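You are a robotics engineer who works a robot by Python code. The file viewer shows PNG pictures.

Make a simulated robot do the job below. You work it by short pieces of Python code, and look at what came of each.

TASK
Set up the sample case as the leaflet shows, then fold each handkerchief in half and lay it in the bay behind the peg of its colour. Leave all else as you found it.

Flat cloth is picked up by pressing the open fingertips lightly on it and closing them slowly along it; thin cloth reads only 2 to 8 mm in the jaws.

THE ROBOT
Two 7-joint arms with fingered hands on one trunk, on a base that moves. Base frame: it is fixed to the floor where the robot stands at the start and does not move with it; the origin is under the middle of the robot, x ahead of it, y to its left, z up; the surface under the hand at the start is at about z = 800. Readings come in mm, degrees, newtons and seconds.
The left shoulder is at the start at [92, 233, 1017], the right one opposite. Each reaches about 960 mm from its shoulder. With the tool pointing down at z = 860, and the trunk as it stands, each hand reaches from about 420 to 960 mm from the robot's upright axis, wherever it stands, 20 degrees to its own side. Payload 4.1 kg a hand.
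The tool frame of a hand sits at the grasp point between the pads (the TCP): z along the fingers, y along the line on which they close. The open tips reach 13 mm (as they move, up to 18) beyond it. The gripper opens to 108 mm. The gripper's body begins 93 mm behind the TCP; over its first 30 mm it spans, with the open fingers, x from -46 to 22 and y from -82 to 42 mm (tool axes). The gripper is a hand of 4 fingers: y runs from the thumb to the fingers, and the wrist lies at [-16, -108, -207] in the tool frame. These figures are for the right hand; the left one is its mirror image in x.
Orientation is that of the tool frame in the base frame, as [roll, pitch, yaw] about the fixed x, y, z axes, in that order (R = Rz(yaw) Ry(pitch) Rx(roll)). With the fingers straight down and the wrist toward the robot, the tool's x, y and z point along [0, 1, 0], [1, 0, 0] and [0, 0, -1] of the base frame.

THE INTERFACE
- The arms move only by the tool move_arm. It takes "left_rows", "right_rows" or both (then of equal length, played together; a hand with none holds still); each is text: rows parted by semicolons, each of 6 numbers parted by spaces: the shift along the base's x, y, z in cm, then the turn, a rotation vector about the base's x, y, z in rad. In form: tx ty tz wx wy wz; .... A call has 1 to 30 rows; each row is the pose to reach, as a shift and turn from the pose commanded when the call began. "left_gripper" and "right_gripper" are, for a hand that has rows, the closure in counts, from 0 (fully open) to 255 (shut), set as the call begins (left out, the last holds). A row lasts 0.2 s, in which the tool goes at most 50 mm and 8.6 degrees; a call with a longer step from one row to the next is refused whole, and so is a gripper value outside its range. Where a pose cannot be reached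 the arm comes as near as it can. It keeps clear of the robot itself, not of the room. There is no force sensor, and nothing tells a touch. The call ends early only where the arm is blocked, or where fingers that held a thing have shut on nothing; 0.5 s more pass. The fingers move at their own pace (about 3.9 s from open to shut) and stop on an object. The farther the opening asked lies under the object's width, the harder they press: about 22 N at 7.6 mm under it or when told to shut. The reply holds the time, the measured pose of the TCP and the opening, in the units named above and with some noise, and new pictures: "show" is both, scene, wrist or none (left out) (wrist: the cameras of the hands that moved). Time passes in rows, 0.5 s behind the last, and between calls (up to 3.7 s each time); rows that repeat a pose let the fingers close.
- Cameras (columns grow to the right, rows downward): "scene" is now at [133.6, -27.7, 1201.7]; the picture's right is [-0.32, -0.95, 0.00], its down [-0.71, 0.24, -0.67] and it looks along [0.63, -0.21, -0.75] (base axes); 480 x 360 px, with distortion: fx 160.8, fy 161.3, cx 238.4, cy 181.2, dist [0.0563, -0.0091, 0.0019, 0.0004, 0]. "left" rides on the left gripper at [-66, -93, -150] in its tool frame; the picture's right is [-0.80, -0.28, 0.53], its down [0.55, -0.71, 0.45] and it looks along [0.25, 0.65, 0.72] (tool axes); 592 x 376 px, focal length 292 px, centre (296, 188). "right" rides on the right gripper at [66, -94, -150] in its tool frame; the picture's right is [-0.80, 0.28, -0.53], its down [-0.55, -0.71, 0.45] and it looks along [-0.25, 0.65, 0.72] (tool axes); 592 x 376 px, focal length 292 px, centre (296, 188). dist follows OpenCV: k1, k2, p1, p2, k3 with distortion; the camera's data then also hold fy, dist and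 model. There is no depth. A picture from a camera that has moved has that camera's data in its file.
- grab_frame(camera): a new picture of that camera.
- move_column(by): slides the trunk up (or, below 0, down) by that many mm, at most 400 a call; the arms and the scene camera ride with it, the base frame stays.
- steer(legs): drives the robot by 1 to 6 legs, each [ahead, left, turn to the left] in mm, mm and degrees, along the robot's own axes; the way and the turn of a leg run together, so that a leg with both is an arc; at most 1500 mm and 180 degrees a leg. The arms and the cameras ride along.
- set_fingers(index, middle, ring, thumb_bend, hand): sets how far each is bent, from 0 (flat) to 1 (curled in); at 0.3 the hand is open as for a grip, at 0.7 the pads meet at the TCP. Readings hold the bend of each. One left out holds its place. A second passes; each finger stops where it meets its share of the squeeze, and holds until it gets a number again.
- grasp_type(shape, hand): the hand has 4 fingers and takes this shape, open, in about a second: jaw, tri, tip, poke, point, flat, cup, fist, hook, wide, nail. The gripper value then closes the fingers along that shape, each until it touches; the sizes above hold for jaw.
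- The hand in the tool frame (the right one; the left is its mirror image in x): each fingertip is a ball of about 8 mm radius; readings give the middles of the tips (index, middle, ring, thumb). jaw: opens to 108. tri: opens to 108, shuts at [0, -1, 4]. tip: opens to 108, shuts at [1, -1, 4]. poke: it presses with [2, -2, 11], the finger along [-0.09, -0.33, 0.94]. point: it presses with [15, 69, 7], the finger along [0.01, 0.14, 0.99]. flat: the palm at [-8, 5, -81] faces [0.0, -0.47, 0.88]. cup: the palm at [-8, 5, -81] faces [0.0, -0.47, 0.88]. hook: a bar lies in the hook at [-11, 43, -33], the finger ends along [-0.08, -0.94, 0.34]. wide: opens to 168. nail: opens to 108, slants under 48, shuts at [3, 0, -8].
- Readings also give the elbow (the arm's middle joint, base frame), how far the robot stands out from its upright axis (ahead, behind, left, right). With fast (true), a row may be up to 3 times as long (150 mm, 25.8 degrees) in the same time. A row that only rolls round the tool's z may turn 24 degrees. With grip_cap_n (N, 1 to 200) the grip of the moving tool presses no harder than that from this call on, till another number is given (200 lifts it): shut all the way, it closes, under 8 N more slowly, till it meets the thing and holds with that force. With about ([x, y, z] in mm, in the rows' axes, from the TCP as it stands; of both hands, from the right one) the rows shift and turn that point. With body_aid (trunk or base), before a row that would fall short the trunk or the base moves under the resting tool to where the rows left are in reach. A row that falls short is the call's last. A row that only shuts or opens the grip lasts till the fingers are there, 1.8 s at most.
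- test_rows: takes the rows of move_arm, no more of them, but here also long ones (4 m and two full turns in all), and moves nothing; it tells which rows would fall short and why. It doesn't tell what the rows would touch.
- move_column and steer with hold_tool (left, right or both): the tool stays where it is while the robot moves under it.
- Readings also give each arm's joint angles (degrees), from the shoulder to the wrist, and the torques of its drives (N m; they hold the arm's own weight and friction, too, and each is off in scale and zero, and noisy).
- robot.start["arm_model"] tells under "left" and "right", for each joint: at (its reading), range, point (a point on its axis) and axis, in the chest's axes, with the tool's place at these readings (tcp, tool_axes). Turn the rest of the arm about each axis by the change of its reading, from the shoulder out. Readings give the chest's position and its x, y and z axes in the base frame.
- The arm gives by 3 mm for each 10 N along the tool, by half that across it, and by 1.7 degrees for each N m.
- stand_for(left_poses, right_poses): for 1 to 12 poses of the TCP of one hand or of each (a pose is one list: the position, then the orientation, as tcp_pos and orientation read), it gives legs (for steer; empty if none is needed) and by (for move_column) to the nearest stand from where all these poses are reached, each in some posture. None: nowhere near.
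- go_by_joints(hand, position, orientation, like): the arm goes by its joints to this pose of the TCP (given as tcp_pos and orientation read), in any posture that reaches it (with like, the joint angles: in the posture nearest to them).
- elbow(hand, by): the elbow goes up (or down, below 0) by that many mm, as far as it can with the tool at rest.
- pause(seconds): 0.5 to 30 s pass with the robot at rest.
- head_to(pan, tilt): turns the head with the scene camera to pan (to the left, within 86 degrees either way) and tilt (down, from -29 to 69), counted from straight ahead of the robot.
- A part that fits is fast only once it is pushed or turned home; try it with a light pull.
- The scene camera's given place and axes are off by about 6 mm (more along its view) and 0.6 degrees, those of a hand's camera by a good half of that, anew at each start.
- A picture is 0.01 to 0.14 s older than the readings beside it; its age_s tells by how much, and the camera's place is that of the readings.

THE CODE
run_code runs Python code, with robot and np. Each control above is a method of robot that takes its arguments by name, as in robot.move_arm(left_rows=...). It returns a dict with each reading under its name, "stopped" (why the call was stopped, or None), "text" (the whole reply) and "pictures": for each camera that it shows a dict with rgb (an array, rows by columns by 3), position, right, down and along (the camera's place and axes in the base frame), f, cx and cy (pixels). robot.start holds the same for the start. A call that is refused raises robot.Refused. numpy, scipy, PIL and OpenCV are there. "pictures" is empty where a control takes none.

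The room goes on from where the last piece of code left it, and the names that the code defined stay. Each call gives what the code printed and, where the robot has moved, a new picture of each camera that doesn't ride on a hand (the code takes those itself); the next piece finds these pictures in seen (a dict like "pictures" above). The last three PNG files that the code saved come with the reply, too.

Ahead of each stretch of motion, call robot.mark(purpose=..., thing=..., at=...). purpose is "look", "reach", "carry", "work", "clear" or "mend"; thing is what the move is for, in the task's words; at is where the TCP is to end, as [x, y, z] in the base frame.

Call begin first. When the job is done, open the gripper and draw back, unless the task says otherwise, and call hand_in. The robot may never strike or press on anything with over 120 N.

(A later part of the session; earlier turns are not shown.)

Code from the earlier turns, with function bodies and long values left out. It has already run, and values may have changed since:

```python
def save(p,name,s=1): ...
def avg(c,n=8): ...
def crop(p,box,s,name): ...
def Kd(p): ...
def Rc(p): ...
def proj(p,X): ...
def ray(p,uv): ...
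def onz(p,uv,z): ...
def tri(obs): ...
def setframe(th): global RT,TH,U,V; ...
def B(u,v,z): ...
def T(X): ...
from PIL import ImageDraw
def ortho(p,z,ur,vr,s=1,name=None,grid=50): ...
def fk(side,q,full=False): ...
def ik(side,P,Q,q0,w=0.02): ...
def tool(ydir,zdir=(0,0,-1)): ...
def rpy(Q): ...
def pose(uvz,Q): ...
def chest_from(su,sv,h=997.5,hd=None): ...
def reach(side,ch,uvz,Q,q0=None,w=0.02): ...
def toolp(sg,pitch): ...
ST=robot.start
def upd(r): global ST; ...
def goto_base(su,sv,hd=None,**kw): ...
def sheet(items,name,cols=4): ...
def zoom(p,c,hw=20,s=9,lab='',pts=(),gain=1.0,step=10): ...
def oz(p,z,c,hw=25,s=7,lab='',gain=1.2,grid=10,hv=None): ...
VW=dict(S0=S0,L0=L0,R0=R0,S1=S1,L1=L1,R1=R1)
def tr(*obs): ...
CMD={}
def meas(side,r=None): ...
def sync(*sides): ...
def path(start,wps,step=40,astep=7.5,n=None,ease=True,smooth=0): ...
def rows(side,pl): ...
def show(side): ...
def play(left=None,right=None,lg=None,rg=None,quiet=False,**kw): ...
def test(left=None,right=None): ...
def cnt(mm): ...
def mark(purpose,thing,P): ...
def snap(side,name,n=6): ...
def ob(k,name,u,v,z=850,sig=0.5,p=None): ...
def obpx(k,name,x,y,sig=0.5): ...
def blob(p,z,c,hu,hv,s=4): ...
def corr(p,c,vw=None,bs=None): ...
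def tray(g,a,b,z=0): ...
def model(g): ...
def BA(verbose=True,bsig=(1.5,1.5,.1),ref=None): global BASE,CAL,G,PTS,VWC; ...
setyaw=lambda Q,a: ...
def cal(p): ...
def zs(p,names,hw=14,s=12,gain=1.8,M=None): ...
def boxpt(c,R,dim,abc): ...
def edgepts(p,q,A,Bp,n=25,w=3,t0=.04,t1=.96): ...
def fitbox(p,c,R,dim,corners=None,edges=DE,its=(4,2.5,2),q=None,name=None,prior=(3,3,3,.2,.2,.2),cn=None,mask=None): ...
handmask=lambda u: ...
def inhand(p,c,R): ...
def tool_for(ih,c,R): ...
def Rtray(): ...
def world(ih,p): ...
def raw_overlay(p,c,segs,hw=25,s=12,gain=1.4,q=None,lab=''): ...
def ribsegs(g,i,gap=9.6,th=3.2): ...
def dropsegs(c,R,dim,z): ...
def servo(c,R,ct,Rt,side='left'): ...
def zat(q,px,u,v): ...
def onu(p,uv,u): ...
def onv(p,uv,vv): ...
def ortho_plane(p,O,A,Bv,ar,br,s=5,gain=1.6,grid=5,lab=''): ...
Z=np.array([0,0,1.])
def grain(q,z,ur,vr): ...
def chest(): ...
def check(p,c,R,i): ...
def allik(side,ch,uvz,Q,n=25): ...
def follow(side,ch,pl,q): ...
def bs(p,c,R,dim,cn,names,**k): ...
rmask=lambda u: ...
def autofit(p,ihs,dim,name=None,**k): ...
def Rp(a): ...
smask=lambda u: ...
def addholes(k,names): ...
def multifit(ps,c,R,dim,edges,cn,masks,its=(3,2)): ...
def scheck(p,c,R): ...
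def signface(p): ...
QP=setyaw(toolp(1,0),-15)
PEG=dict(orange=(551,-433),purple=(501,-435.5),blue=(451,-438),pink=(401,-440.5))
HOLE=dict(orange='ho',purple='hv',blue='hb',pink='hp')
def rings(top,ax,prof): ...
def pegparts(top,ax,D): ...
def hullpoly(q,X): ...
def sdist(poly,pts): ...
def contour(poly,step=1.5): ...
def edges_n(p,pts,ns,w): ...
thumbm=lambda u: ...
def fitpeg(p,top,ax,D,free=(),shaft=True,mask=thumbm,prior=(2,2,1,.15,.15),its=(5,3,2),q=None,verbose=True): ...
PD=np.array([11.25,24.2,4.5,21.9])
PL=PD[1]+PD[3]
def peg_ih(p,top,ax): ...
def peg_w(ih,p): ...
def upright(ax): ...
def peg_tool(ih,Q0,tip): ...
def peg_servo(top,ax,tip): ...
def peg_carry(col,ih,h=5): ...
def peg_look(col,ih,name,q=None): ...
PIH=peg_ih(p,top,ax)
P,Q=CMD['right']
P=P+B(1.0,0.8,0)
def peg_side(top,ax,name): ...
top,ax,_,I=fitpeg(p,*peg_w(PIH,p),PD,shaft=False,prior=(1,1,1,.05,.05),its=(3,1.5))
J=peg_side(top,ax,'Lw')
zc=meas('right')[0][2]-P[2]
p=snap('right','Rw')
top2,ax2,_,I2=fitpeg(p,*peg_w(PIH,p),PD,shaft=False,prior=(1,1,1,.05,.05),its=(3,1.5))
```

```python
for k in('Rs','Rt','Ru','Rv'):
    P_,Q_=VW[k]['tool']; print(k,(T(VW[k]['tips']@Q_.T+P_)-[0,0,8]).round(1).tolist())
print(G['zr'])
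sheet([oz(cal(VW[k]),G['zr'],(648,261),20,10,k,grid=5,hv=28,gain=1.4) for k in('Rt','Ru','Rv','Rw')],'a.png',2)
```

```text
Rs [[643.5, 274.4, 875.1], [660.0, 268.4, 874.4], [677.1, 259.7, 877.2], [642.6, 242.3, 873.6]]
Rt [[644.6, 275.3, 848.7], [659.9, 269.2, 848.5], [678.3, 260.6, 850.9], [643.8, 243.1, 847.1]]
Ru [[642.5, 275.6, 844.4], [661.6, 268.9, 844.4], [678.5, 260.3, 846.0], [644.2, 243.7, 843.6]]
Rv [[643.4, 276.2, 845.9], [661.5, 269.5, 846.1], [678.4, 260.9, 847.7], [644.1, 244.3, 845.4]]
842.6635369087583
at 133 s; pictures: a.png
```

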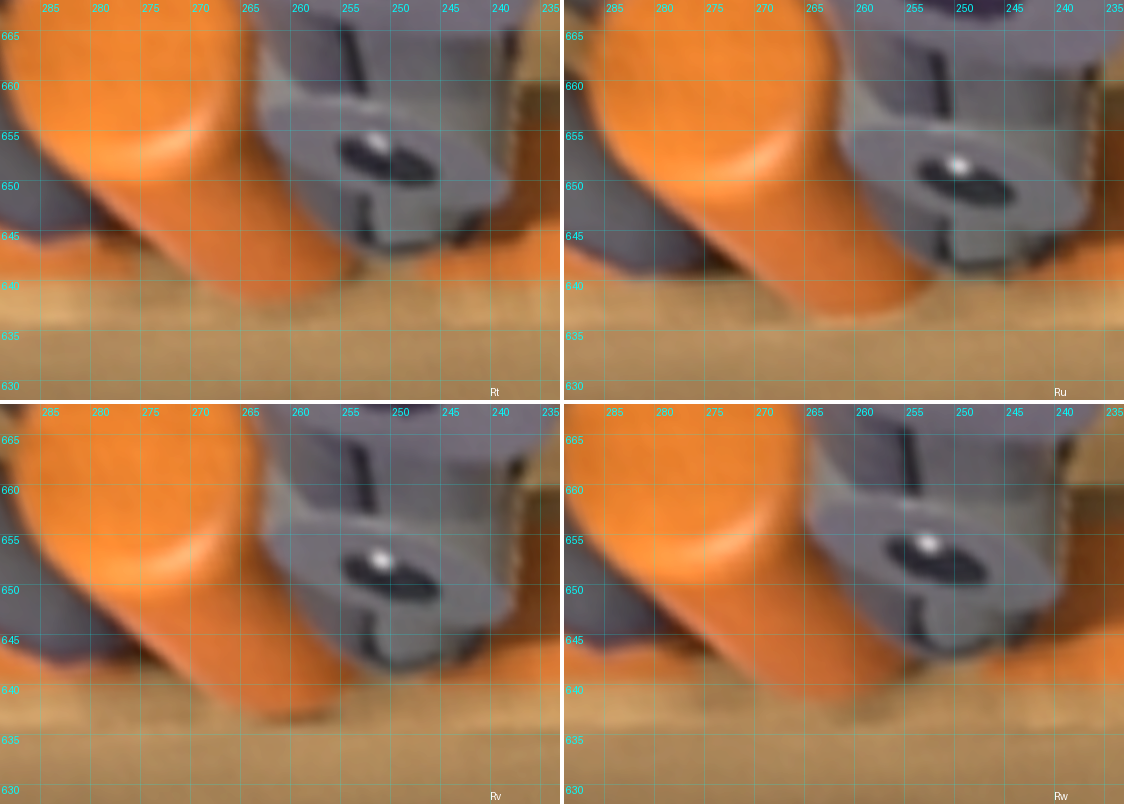

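```python
mark('mend','orange peg',P+[0,0,zc+3])
play(right=[(P+[0,0,zc+5],Q)]*2,rg=cnt(25))
Rx_=snap('right','Rx')
play(right=[(P+[0,0,zc+8],Q)])
Ry_=snap('right','Ry')
sheet([oz(cal(VW[k]),G['zr'],(648,261),20,10,k,grid=5,hv=28,gain=1.4) for k in('Ru','Rw','Rx','Ry')],'a.png',2)
```

```text
right uvz [647.2 258.1 860.1] err [-0.4 -0.5  0.3] rot [-0.1 -0.1  0. ] open 26.4 q [72.3, 29.0, -63.0, 104.0, 72.6, -58.6, 12.5]
["right joints allow a turn about the tool's z of: [160.0, -170.0]"]
right uvz [646.9 258.6 863.1] err [-0.7  0.   0.3] rot [-0.1 -0.1  0. ] open 26.4 q [72.5, 29.0, -62.8, 104.1, 72.8, -58.8, 12.6]
["right joints allow a turn about the tool's z of: [160.0, -170.0]"]
at 135 s; pictures: scene, a.png
```

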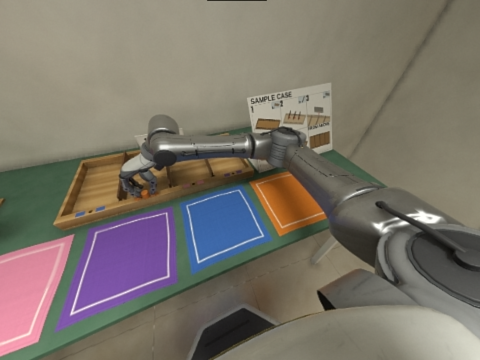

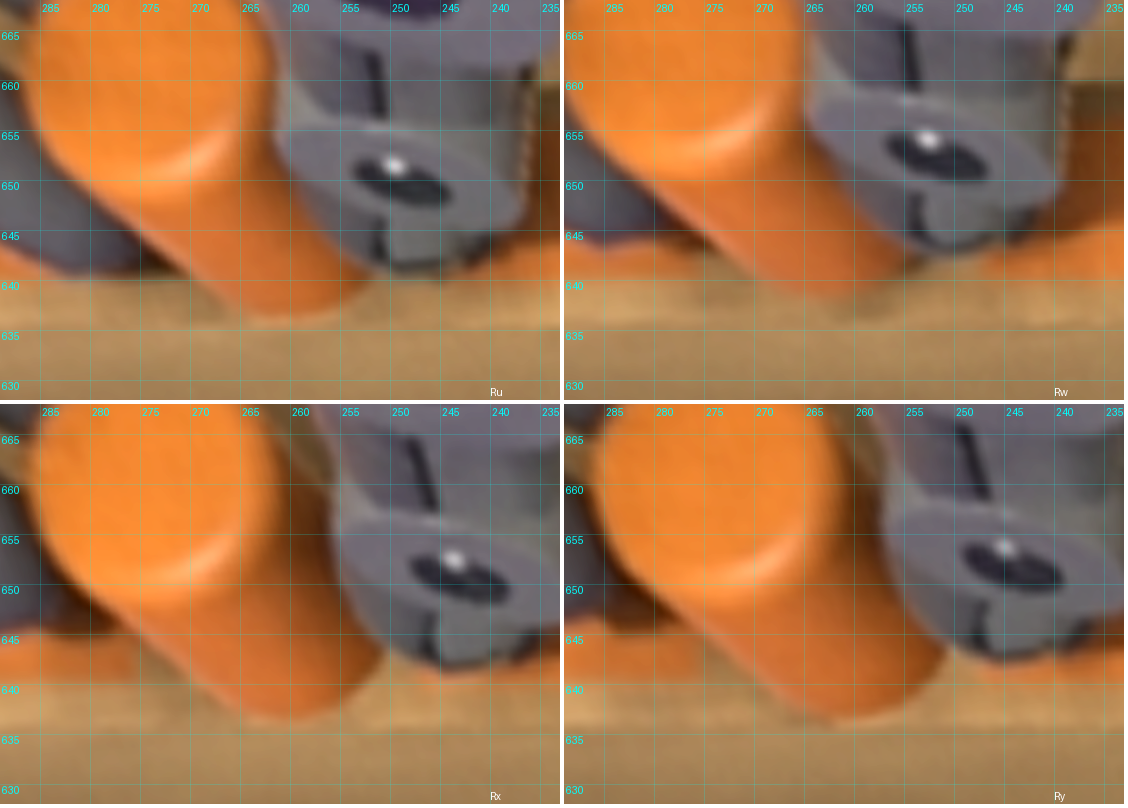

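```python
P,Q=CMD['right']; P=P+B(0.3,0,-1)
play(right=[(P,Q)],rg=255,grip_cap_n=22)
play(right=[(P+[0,0,-z],Q) for z in(3,6,9)]); print(ST['right_joint torques'],ST['right_fingertips'])
Rz_=snap('right','Rz'); zc=meas('right')[0][2]-P[2]
play(right=[(P+[0,0,zc-2],Q),(P+[0,0,zc+3.5],Q)]); print(ST['right_joint torques'],ST['right_fingertips'])
snap('right','Rz2')
sheet([oz(cal(VW[k]),G['zr'],(648,261),20,10,k,grid=5,hv=28,gain=1.4) for k in('Rz','Rz2')],'a.png',2)
```

```text
right uvz [647.5 258.7 862.2] err [-0.4  0.1  0.4] rot [-0.1 -0.1  0. ] open 18.6 q [72.5, 29.0, -62.8, 103.9, 72.8, -58.7, 12.5]
["right joints allow a turn about the tool's z of: [160.0, -170.0]"]
right uvz [647.9 258.8 859.4] err [-0.   0.2  6.6] rot [ 0.1 -0.2  0.1] open 15.2 q [72.1, 28.8, -63.0, 103.6, 72.4, -58.3, 12.1]
["right joints allow a turn about the tool's z of: [160.0, -170.0]"]
[18.67, 5.16, 4.69, -0.86, -0.27, -0.47, -0.13] [[8.3, 15.0, 5.2], [-9.8, 13.2, 2.1], [-28.2, 8.7, -0.2], [0.0, -15.3, 2.0]]
right uvz [647.4 258.7 862.9] err [-0.5  0.1  0. ] rot [-0.1 -0.1  0. ] open 13.6 q [72.5, 29.0, -62.7, 104.0, 72.8, -58.8, 12.6]
["right joints allow a turn about the tool's z of: [160.0, -170.0]"]
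[23.89, 6.61, 10.29, 1.03, -0.85, 0.62, 0.12] [[9.2, 14.7, 4.3], [-10.4, 13.2, 4.2], [-28.2, 8.7, -0.2], [0.0, -15.3, 2.0]]
at 137 s; pictures: scene, a.png
```

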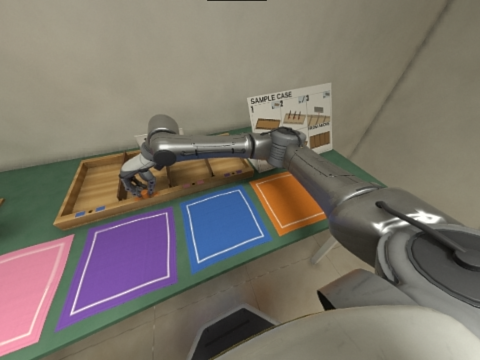

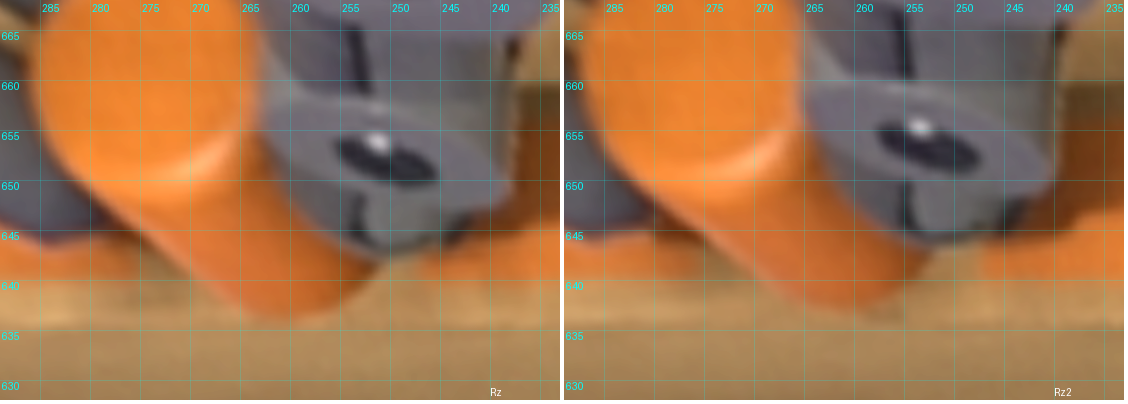

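```python
def peg_leave_to(col):
    P,Q=CMD['right']; u,v=PEG[col]
    play(right=[(P+[0,0,1],Q)]*2,rg=cnt(36))
    mark('reach',col+' peg',B(u,v,849))
    pr=[(P+[0,0,12],Q)]+path((P+[0,0,12],Q),[(P+B(-3,-10,65),Q),(B(590,T(P)[1]-120,945),QP),(B(u+5,v+40,935),QP),(B(u,v,880),QP)],step=46,smooth=.7)
    play(right=pr)
    p=snap('right','g'+col)
    top,ax,_,I=fitpeg(p,B(u,v,854),Z,PD,shaft=False,mask=lambda u:(u[:,0]>266)&(u[:,1]>270),prior=(2,2,.1,.01,.01)); I.save('a.png')
    return top
play(right=[(P+[0,0,zc-1],Q)])
mark('clear','orange peg',P+[0,0,60])
PEG['purple']=(501.7,-434.3); PEG['blue']=(451.5,-437.3); PEG['pink']=(401.5,-440.3)
top=peg_leave_to('purple')
```

```text
right uvz [648.2 258.7 860.1] err [0.3 0.1 1.7] rot [ 0.  -0.1  0. ] open 14.3 q [72.2, 28.9, -62.9, 103.7, 72.5, -58.6, 12.3]
["right joints allow a turn about the tool's z of: [160.0, -170.0]"]
right uvz [647.7 258.5 859.6] err [-0.2 -0.1  0.2] rot [-0.1  0.   0. ] open 21.1 q [72.2, 28.9, -62.9, 103.8, 72.6, -58.7, 12.4]
["right joints allow a turn about the tool's z of: [160.0, -170.0]"]
right uvz [ 501.6 -435.2  879.9] err [-0.1 -0.9 -0.1] rot [ 0.3 -0.1 -0.1] open 35.6 q [28.3, 107.8, -39.8, 96.3, 145.0, -69.2, -83.9]
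["right joints allow a turn about the tool's z of: [80.0, -130.0]"]
peg n 59 0 inl 45 top [ 501.9 -434.5  854. ] tilt [-1.4 -0.5] tip [ 503.  -434.   807.9] D [11.2 24.2  4.5 21.9]
at 144 s; pictures: scene, a.png
```

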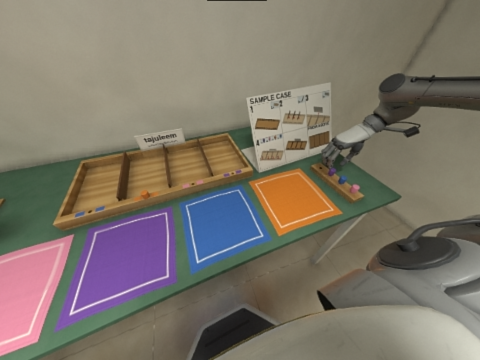

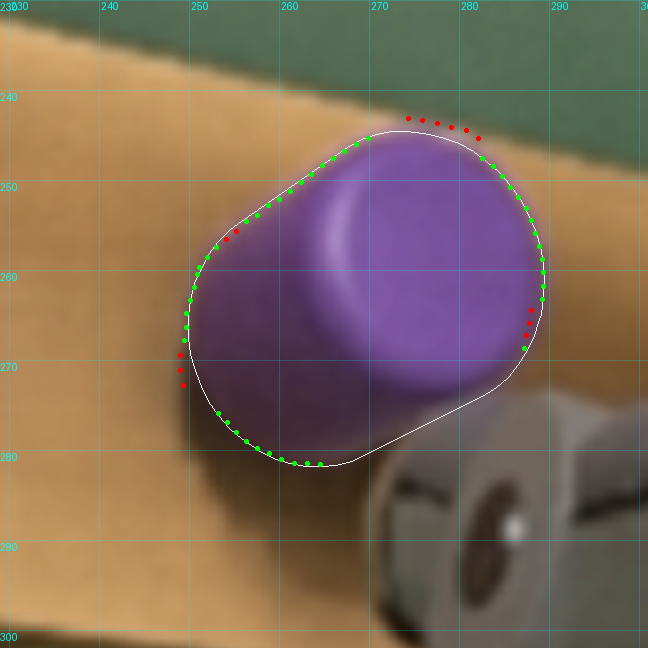

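```python
def peg_pick(col,top):
    c=T(top); g=B(c[0],c[1]+.5,848.5)-1.3*QP[:,1]
    play(right=path(CMD['right'],[(g+[0,0,20],QP),(g,QP)],step=16),quiet=True)
    play(right=[CMD['right']]*2,rg=255,grip_cap_n=14)
    mark('carry',col+' peg',PTS[HOLE[col]]+[0,0,17])
    P,Q=CMD['right']; ih=(Q.T@(top-meas('right')[0])+[0,1,0],Q.T@Z)
    play(right=[(P+[0,0,z],Q) for z in(6,16,30,44)]); print(ST['right_fingertips'])
    p=snap('right','h'+col)
    t,a,_,I=fitpeg(p,*peg_w(ih,p),PD,prior=(2,2,.3,.15,.15)); I.save('b.png')
    return peg_ih(p,t,a)
def peg_look(col,ih):
    p=snap('right','i'+col); q=cal(p)
    top,ax,_,I=fitpeg(p,*peg_w(ih,p),PD,prior=(2,2,.3,.15,.15),its=(1.8,1.5))
    c=T(PTS[HOLE[col]])[:2]; print('hole',c)
    sheet([I,oz(q,G['zr'],c,16,20,hv=22,grid=2,gain=1.3)],'a.png',2)
    return p,top,ax
PIH=peg_pick('purple',top)
```

```text
["right joints allow a turn about the tool's z of: [60.0, -130.0]"]
right uvz [ 501.5 -435.5  848.2] err [-0.1 -0.3 -0.3] rot [ 0.3 -0.1 -0.1] open 16.7 q [26.5, 105.7, -40.9, 96.3, 143.6, -66.5, -85.4]
["right joints allow a turn about the tool's z of: [60.0, -130.0]"]
right uvz [ 501.3 -435.6  892.7] err [-0.3 -0.3  0.2] rot [ 0.3 -0.1 -0.1] open 16.7 q [28.4, 108.5, -38.7, 96.1, 145.5, -70.4, -83.3]
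["right joints allow a turn about the tool's z of: [80.0, -130.0]"]
[[8.8, 16.6, 3.5], [-9.8, 15.5, 3.4], [-28.3, 12.2, 0.6], [-0.8, -13.5, 2.8]]
peg n 51 20 inl 69 top [ 502.5 -431.   898.5] tilt [-0.4  2.3] tip [ 502.8 -432.8  852.5] D [11.2 24.2  4.5 21.9]
at 149 s; pictures: scene, b.png
```

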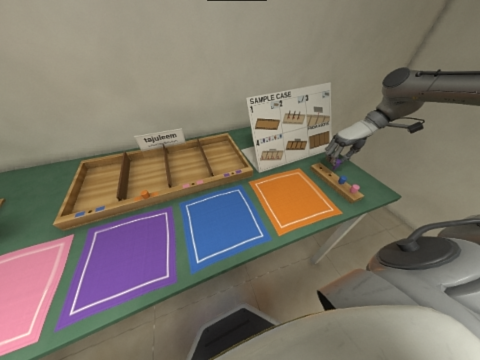

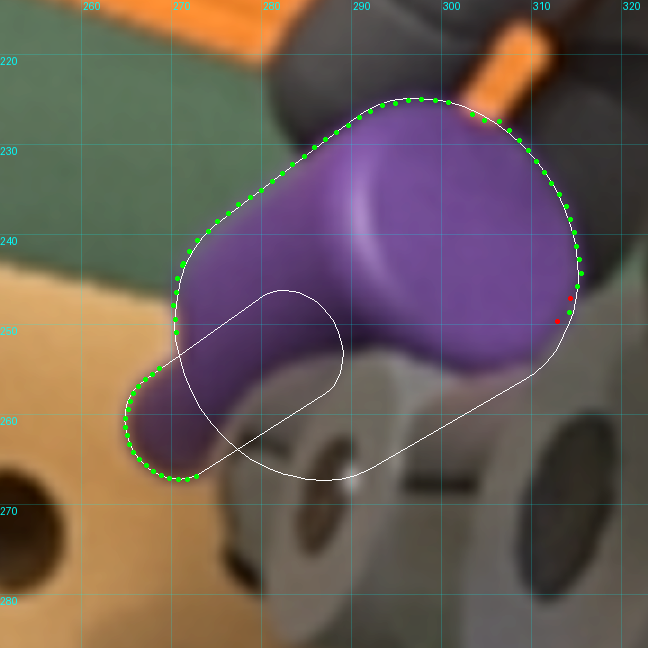

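```python
def peg_carry(col,ih,h=3):
    hole=PTS[HOLE[col]]; tgt=peg_tool(ih,QP,hole+B(1.2,1.6,h)); P,Q=CMD['right']; v=T(hole)[1]
    pr=path(CMD['right'],[(B(T(P)[0]+8,T(P)[1]+35,930),Q),(B(605,v-90,940),tgt[1]),(tgt[0]+B(-3,-8,28),tgt[1]),tgt],step=42,smooth=.7)
    play(right=pr)
peg_carry('purple',PIH)
p,top,ax=peg_look('purple',PIH)
```

```text
right uvz [645.3 -63.  885.8] err [-0.1  0.1  0. ] rot [ 0.2  0.  -0.1] open 16.7 q [59.0, 68.7, -49.0, 116.4, 101.8, -59.7, -18.9]
["right joints allow a turn about the tool's z of: [160.0, -170.0]"]
peg n 51 21 inl 57 top [646.8 -58.7 891.8] tilt [0.5 0.2] tip [646.4 -58.9 845.7] D [11.2 24.2  4.5 21.9]
hole [645.5 -60.3]
at 153 s; pictures: scene, a.png
```

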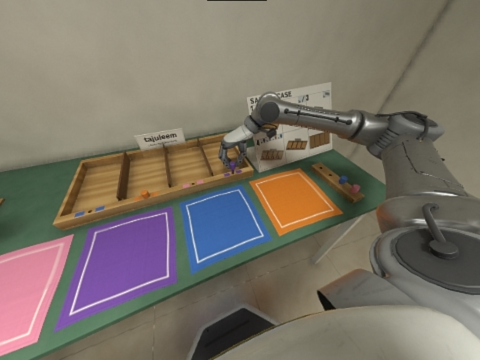

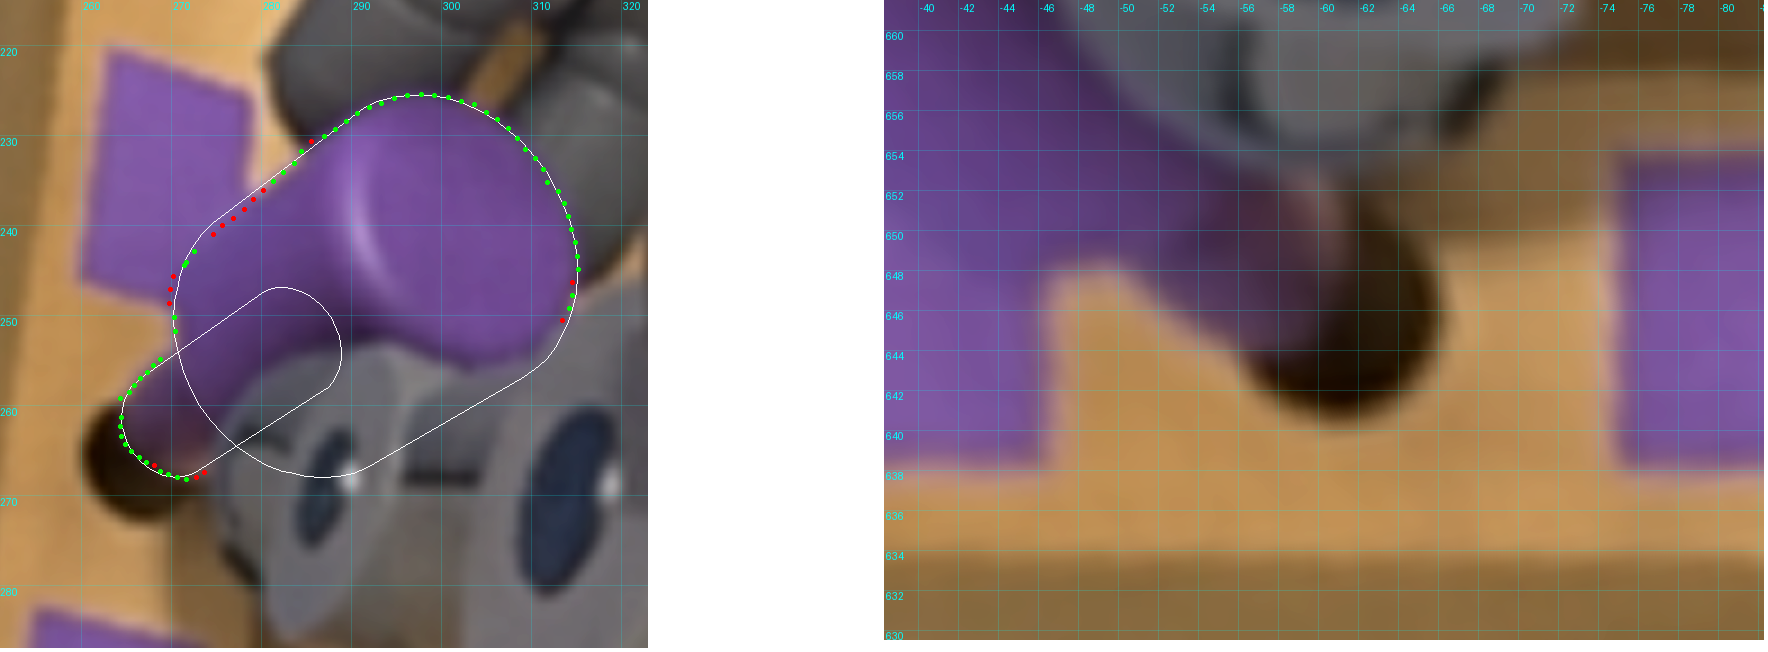

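```python
def peg_insert(col,p,top,ax,hole_uv):
    ih=peg_ih(p,top,ax); tip=top-ax*PL
    d=B(hole_uv[0]+1.2,hole_uv[1]+1.4,0)-np.r_[tip[:2],0]; dz=top[2]-862.5
    P,Q=CMD['right']; P=P+d
    mark('work',col+' peg',P+[0,0,-dz])
    play(right=[(P+[0,0,-z],Q) for z in(2,5,9,15)])
    if meas('right')[0][2]-CMD['right'][0][2]>1.3: print('caught'); return
    play(right=[(P+[0,0,-z],Q) for z in(22,dz-1,dz+2)])
    p=snap('right','j'+col); print('expected top',T(peg_w(ih,p)[0]))
    t,a,_,I=fitpeg(p,*peg_w(ih,p),PD,shaft=False,prior=(1,1,1,.05,.05),its=(3,1.5))
    sheet([I,oz(cal(p),G['zr'],hole_uv,20,10,grid=5,hv=28,gain=1.4)],'a.png',2)
peg_insert('purple',p,top,ax,(645.7,-60.9))
```

```text
right uvz [645.6 -64.2 871.3] err [-0.4 -0.5  0.5] rot [ 0.2  0.  -0.1] open 16.7 q [57.7, 68.3, -49.6, 116.2, 100.6, -58.8, -19.5]
["right joints allow a turn about the tool's z of: [160.0, -170.0]"]
right uvz [645.8 -63.9 856.7] err [-0.2 -0.2  2.2] rot [ 0.2 -0.1 -0. ] open 17.4 q [56.4, 67.7, -50.2, 115.9, 99.3, -57.8, -20.1]
["right joints allow a turn about the tool's z of: [160.0, -170.0]"]
expected top [647.3 -59.6 862.7]
peg n 57 0 inl 54 top [647.2 -59.9 862.6] tilt [-0.2 -0.6] tip [647.4 -59.4 816.5] D [11.2 24.2  4.5 21.9]
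at 155 s; pictures: scene, a.png
```

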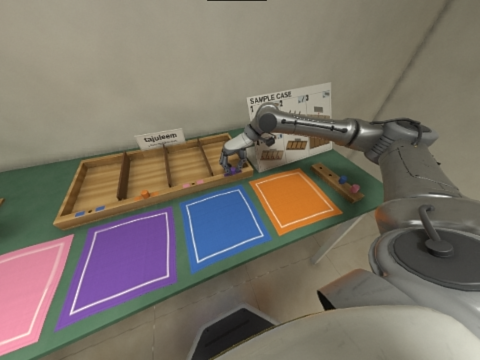

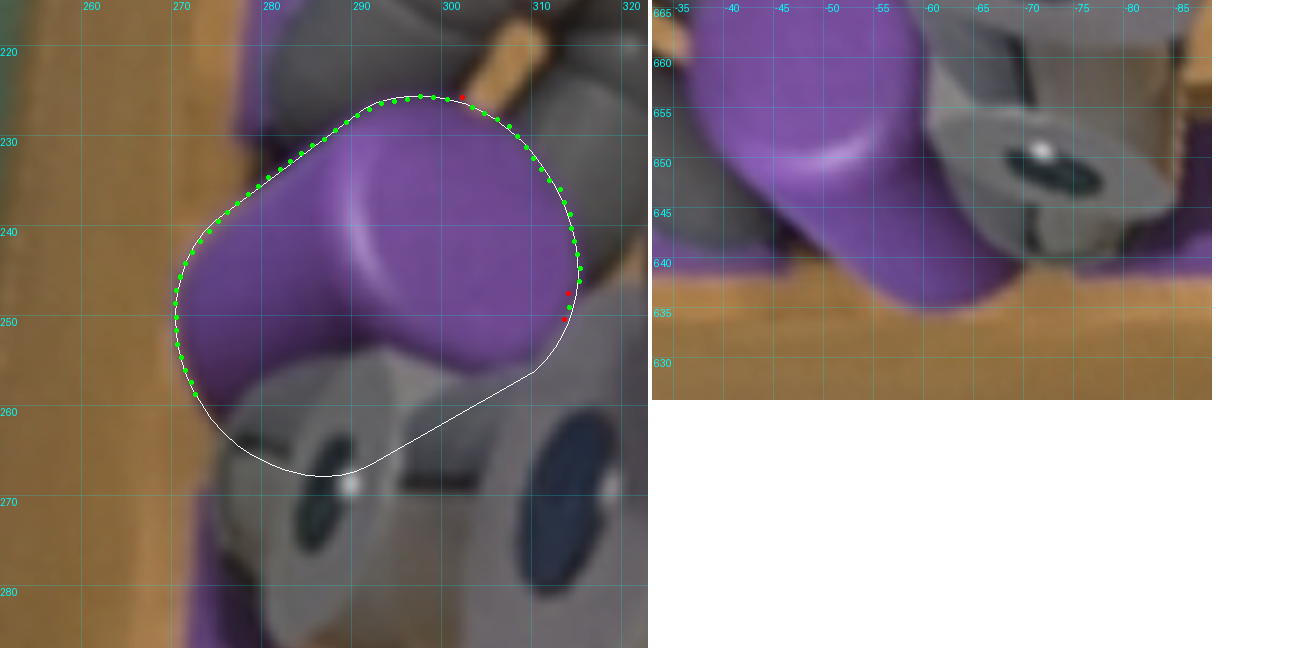

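```python
mark('clear','purple peg',CMD['right'][0]+[0,0,60])
top=peg_leave_to('blue')
if np.linalg.norm(T(top)[:2]-PEG['blue'])<3: PIH=peg_pick('blue',top)
```

```text
right uvz [645.5 -63.8 855.7] err [-0.4 -0.1  0.2] rot [ 0.2  0.  -0. ] open 23.2 q [56.3, 67.7, -50.2, 116.1, 99.2, -57.8, -19.9]
["right joints allow a turn about the tool's z of: [160.0, -170.0]"]
right uvz [ 451.2 -438.3  880. ] err [-0.3 -1.   0. ] rot [ 0.2  0.1 -0.2] open 37.5 q [30.9, 116.0, -50.0, 101.6, 152.4, -65.4, -91.8]
["right joints allow a turn about the tool's z of: [80.0, -130.0]"]
peg n 58 0 inl 51 top [ 451.8 -437.2  854. ] tilt [-1.6 -0.6] tip [ 453.1 -436.7  807.9] D [11.2 24.2  4.5 21.9]
["right joints allow a turn about the tool's z of: [90.0, -130.0]"]
right uvz [ 451.4 -438.   848.8] err [-0.1 -0.1  0.3] rot [ 0.2  0.1 -0.2] open 15.8 q [29.5, 113.7, -51.5, 101.7, 151.2, -62.4, -93.3]
["right joints allow a turn about the tool's z of: [90.0, -130.0]"]
right uvz [ 451.2 -438.2  892.9] err [-0.3 -0.3  0.4] rot [ 0.2  0.  -0.2] open 13.6 q [31.4, 116.9, -49.3, 101.6, 152.8, -66.6, -91.1]
["right joints allow a turn about the tool's z of: [80.0, -130.0]"]
[[8.6, 14.9, 4.2], [-9.7, 9.9, 3.8], [-27.7, 8.0, -0.2], [0.0, -16.3, 3.4]]
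peg n 50 18 inl 67 top [ 448.4 -436.8  898.1] tilt [-5.  -0.9] tip [ 452.4 -436.1  852.1] D [11.2 24.2  4.5 21.9]
at 165 s; pictures: scene, a.png, b.png
```

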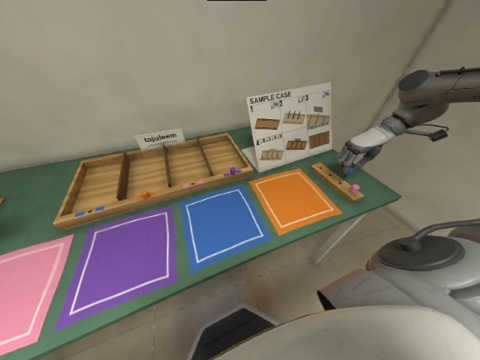

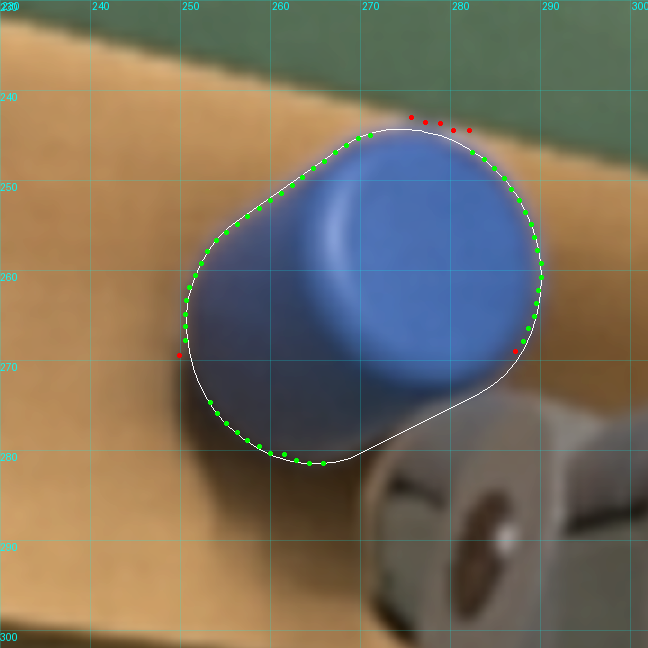

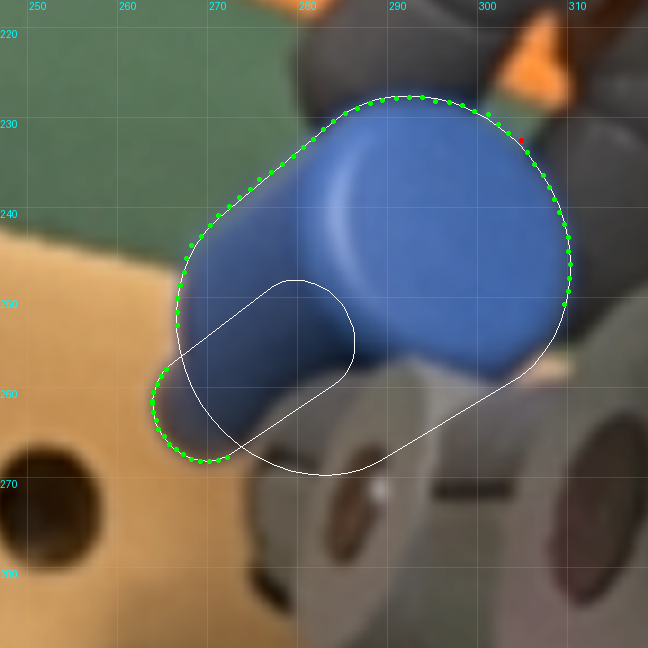

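```python
peg_carry('blue',PIH)
p,top,ax=peg_look('blue',PIH); print(ST['right_fingertips'])
```

```text
right uvz [651.7 421.9 886. ] err [-0.  -1.  -0.4] rot [-0.2 -0.   0.1] open 13.9 q [87.2, 4.7, -64.2, 72.6, 80.1, -61.9, 9.4]
["right joints allow a turn about the tool's z of: [80.0, -30.0]"]
peg n 42 13 inl 44 top [649.4 422.7 891.3] tilt [0.7 0.7] tip [648.9 422.1 845.2] D [11.2 24.2  4.5 21.9]
hole [648.1 422.7]
[[8.6, 14.9, 4.2], [-9.7, 9.9, 3.8], [-27.7, 8.0, -0.2], [0.2, -17.1, 2.6]]
at 171 s; pictures: scene, a.png
```

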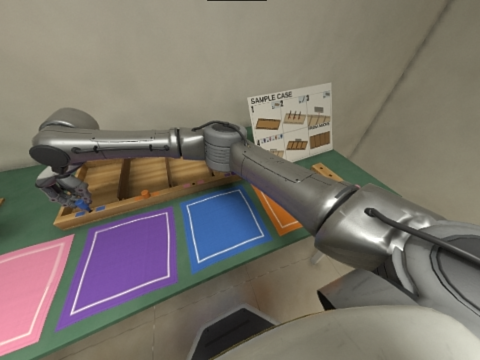

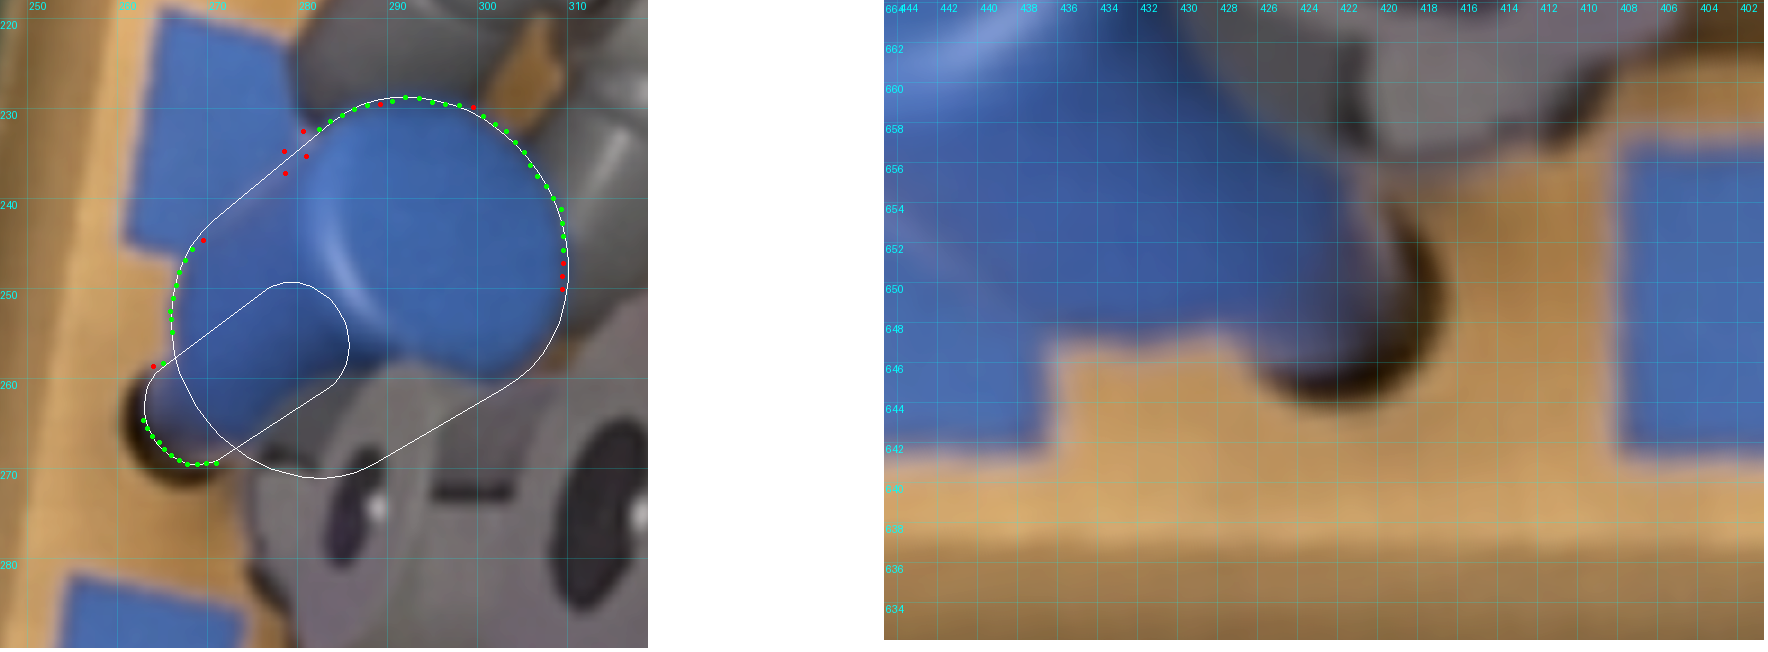

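```python
peg_insert('blue',p,top,ax,(649.0,421.9))
```

```text
right uvz [653.2 423.7 871.5] err [ 0.1 -0.3  0.1] rot [-0.2 -0.   0.1] open 15.5 q [86.2, 4.0, -64.8, 71.6, 79.4, -61.0, 8.7]
["right joints allow a turn about the tool's z of: [80.0, -30.0]"]
right uvz [652.8 423.6 857.6] err [-0.3 -0.5  2. ] rot [-0.2 -0.   0.1] open 15.5 q [85.0, 3.5, -65.5, 71.3, 78.5, -60.2, 8.4]
["right joints allow a turn about the tool's z of: [80.0, -30.0]"]
expected top [650.4 424.4 862.9]
peg n 59 0 inl 56 top [650.3 424.3 862.9] tilt [-0.8  0.4] tip [651.  424.  816.8] D [11.2 24.2  4.5 21.9]
at 174 s; pictures: scene, a.png
```

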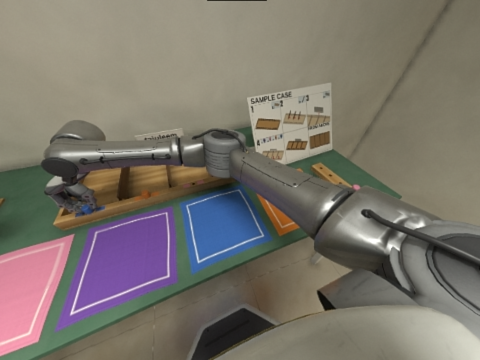

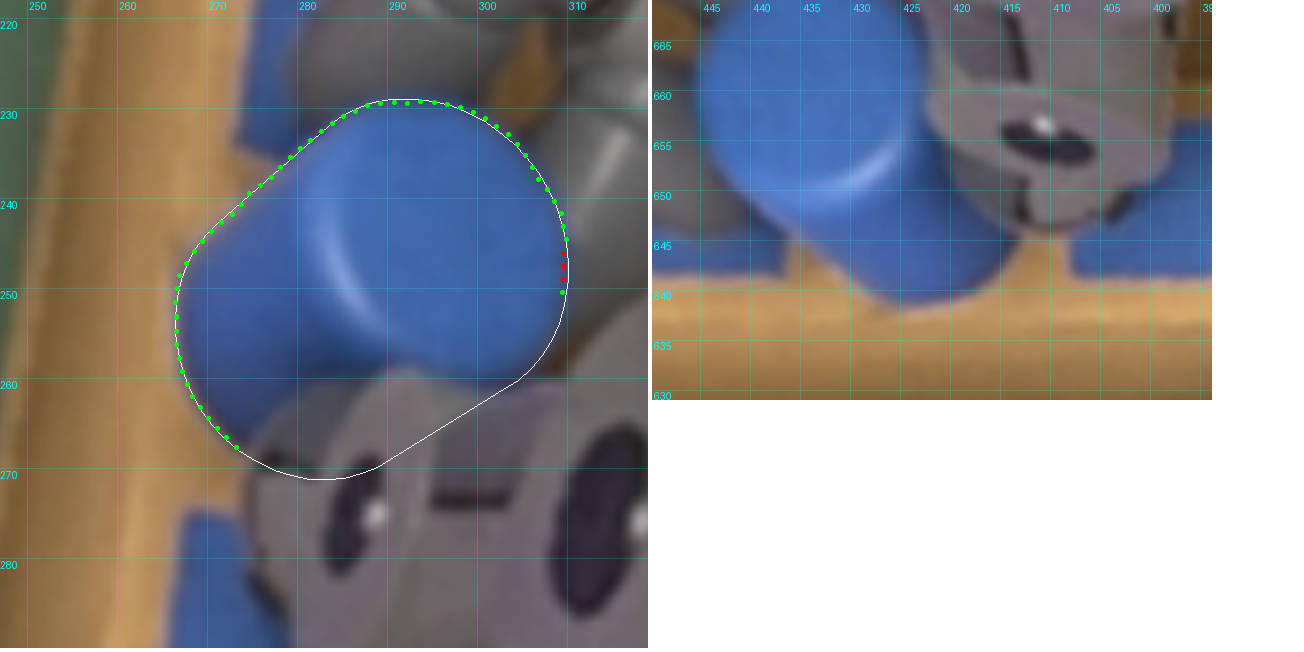

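```python
mark('clear','blue peg',CMD['right'][0]+[0,0,60])
test(right=[(B(590,200,945),QP),(B(406,-400,935),QP),(B(401,-440,880),QP),(B(401,-440,848),QP)])
top=peg_leave_to('pink')
if np.linalg.norm(T(top)[:2]-PEG['pink'])<3 and np.linalg.norm(meas('right')[0]-CMD['right'][0])<2.5: PIH=peg_pick('pink',top)
```

```text
every row is in reach
right fingertips at the last pose, as now bent (base frame): [[217.0, -538.0, 844.0], [230.0, -552.0, 844.0], [244.0, -565.0, 848.0], [206.0, -568.0, 845.0]]
right uvz [652.9 423.5 856.9] err [-0.2 -0.5  0.3] rot [-0.2 -0.   0.1] open 21.7 q [84.9, 3.6, -65.5, 71.5, 78.4, -60.2, 8.5]
["right joints allow a turn about the tool's z of: [80.0, -30.0]"]
right uvz [ 401.9 -440.7  880.5] err [ 0.4 -0.4  0.5] rot [0.1 0.2 0.2] open 35.6 q [30.8, 122.7, -56.5, 106.1, 158.0, -63.4, -99.9]
["right joints allow a turn about the tool's z of: [80.0, -130.0]"]
peg n 62 0 inl 47 top [ 402.3 -439.7  854. ] tilt [-0.1  0. ] tip [ 402.3 -439.7  807.9] D [11.2 24.2  4.5 21.9]
["right joints allow a turn about the tool's z of: [90.0, -130.0]"]
right uvz [ 401.9 -440.3  848.9] err [-0.1  0.1  0.4] rot [0.1 0.2 0.1] open 13.0 q [29.7, 120.1, -58.3, 106.3, 156.8, -60.1, -101.3]
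["right joints allow a turn about the tool's z of: [90.0, -130.0]"]
right uvz [ 402.  -440.8  892.8] err [ 0.  -0.4  0.3] rot [0.1 0.1 0.2] open 13.0 q [31.8, 123.6, -56.2, 105.9, 158.3, -64.7, -99.1]
["right joints allow a turn about the tool's z of: [80.0, -130.0]"]
[[10.1, 15.2, 4.9], [-9.9, 14.5, 4.1], [-28.4, 8.9, -0.6], [0.2, -15.2, 2.6]]
peg n 50 21 inl 67 top [ 402.3 -437.2  897.9] tilt [-1.4  2.2] tip [ 403.4 -439.   851.9] D [11.2 24.2  4.5 21.9]
at 185 s; pictures: scene, a.png, b.png
```

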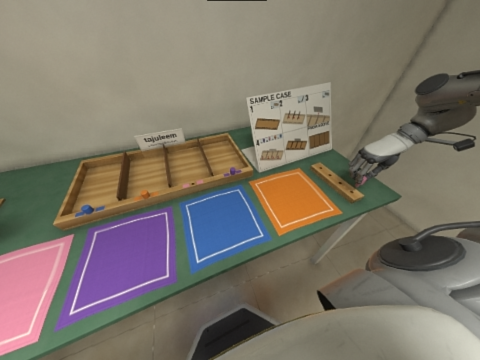

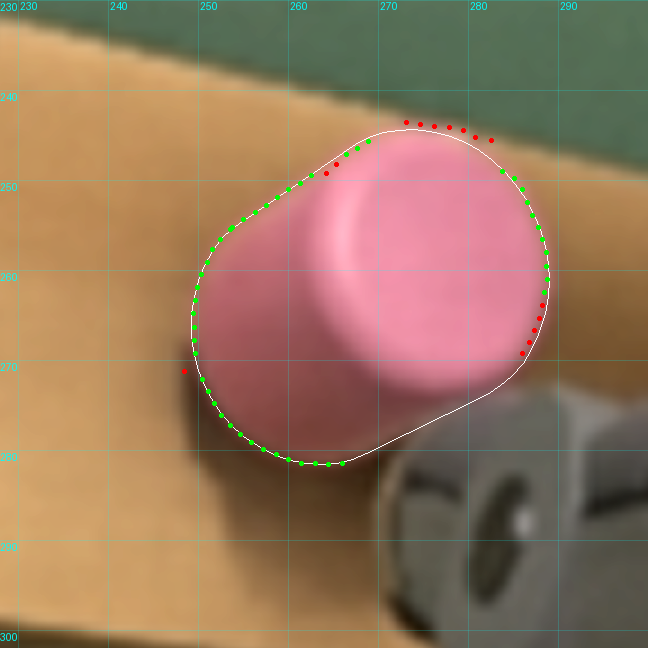

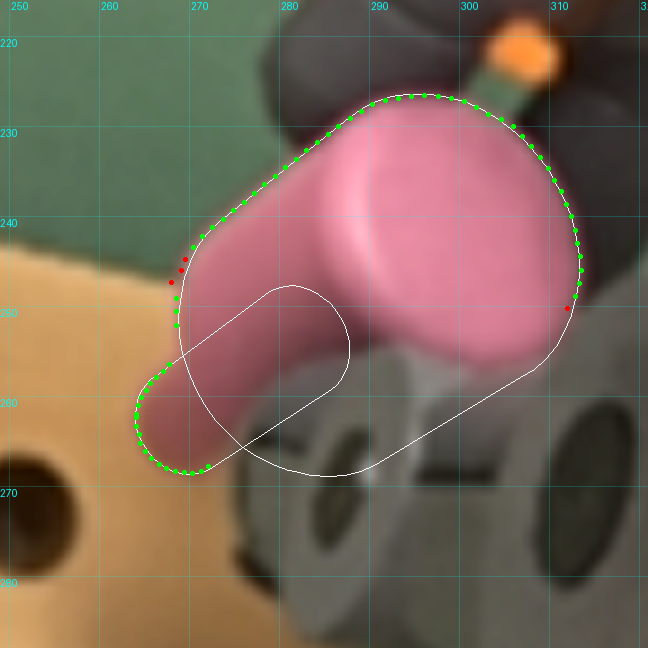

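```python
peg_carry('pink',PIH)
p,top,ax=peg_look('pink',PIH); print(ST['right_fingertips'])
```

```text
right uvz [647.4  98.  886.7] err [ 0.2 -0.9  0.2] rot [ 0.2 -0.   0.1] open 13.3 q [64.6, 47.6, -51.8, 115.0, 84.4, -64.7, 1.5]
["right joints allow a turn about the tool's z of: [200.0, -180.0]"]
peg n 49 20 inl 66 top [647.7 100.8 892. ] tilt [ 0.3 -0.6] tip [647.5 101.3 845.9] D [11.2 24.2  4.5 21.9]
hole [646.4 100.7]
[[8.9, 15.3, 3.8], [-9.9, 14.5, 4.1], [-28.4, 8.9, -0.6], [0.2, -15.2, 2.6]]
at 189 s; pictures: scene, a.png
```

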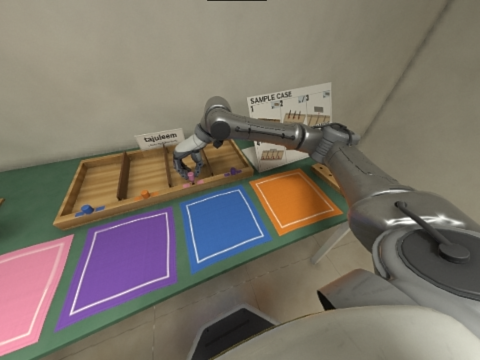

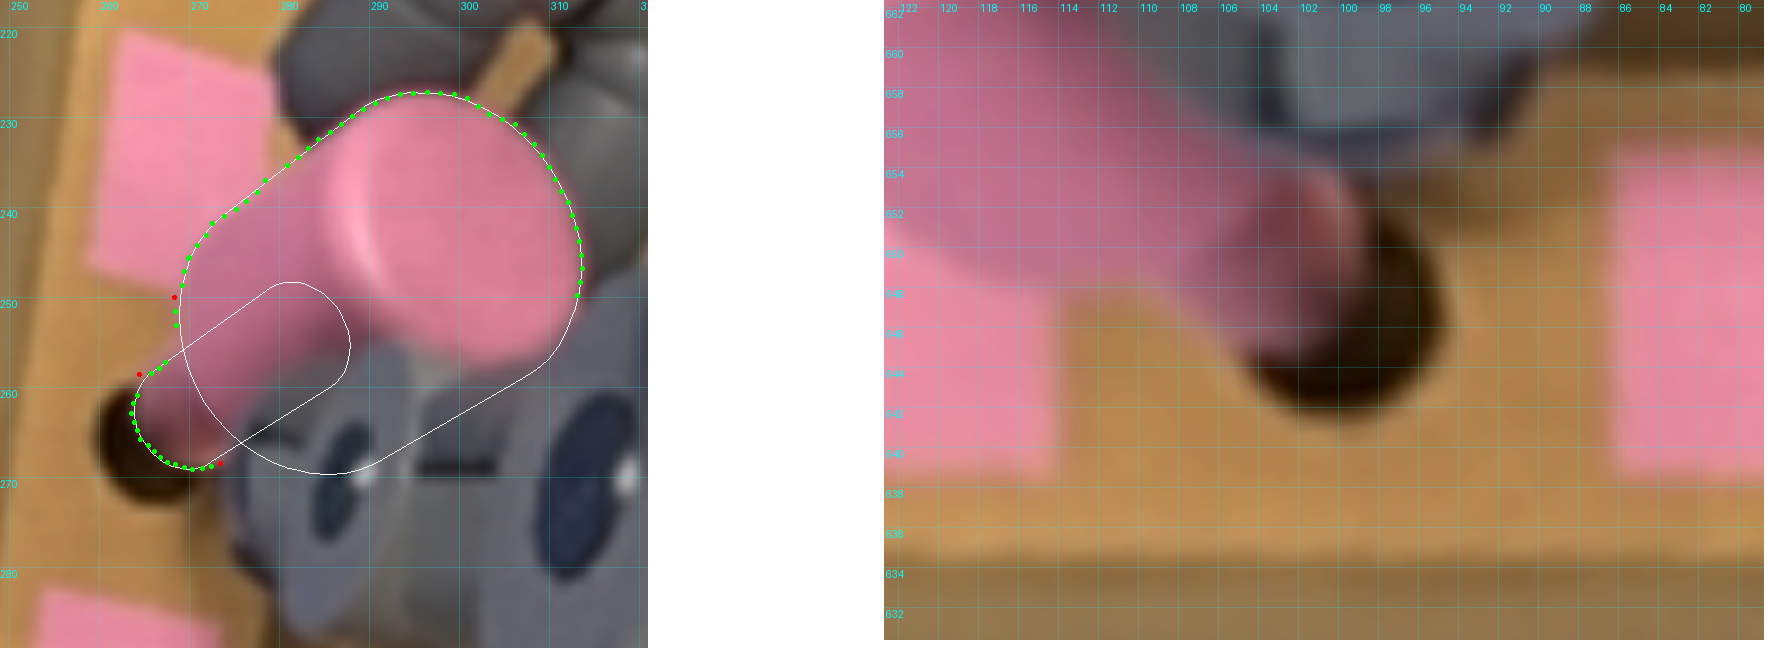

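```python
peg_insert('pink',p,top,ax,(646.6,100.1))
```

```text
right uvz [647.1  98.4 871.6] err [-0.3 -0.7  0.1] rot [0.1 0.  0.1] open 13.3 q [63.3, 47.2, -52.5, 115.0, 82.9, -63.9, 1.1]
["right joints allow a turn about the tool's z of: [150.0, -180.0]"]
right uvz [647.3  98.6 857.6] err [-0.1 -0.5  2.5] rot [ 0.2 -0.   0.1] open 13.3 q [62.1, 46.8, -53.3, 114.6, 81.6, -63.0, 0.5]
["right joints allow a turn about the tool's z of: [150.0, -180.0]"]
expected top [647.7 101.4 862.9]
peg n 58 0 inl 50 top [647.8 101.6 863.1] tilt [ 0.6 -0.1] tip [647.3 101.7 817. ] D [11.2 24.2  4.5 21.9]
at 192 s; pictures: scene, a.png
```

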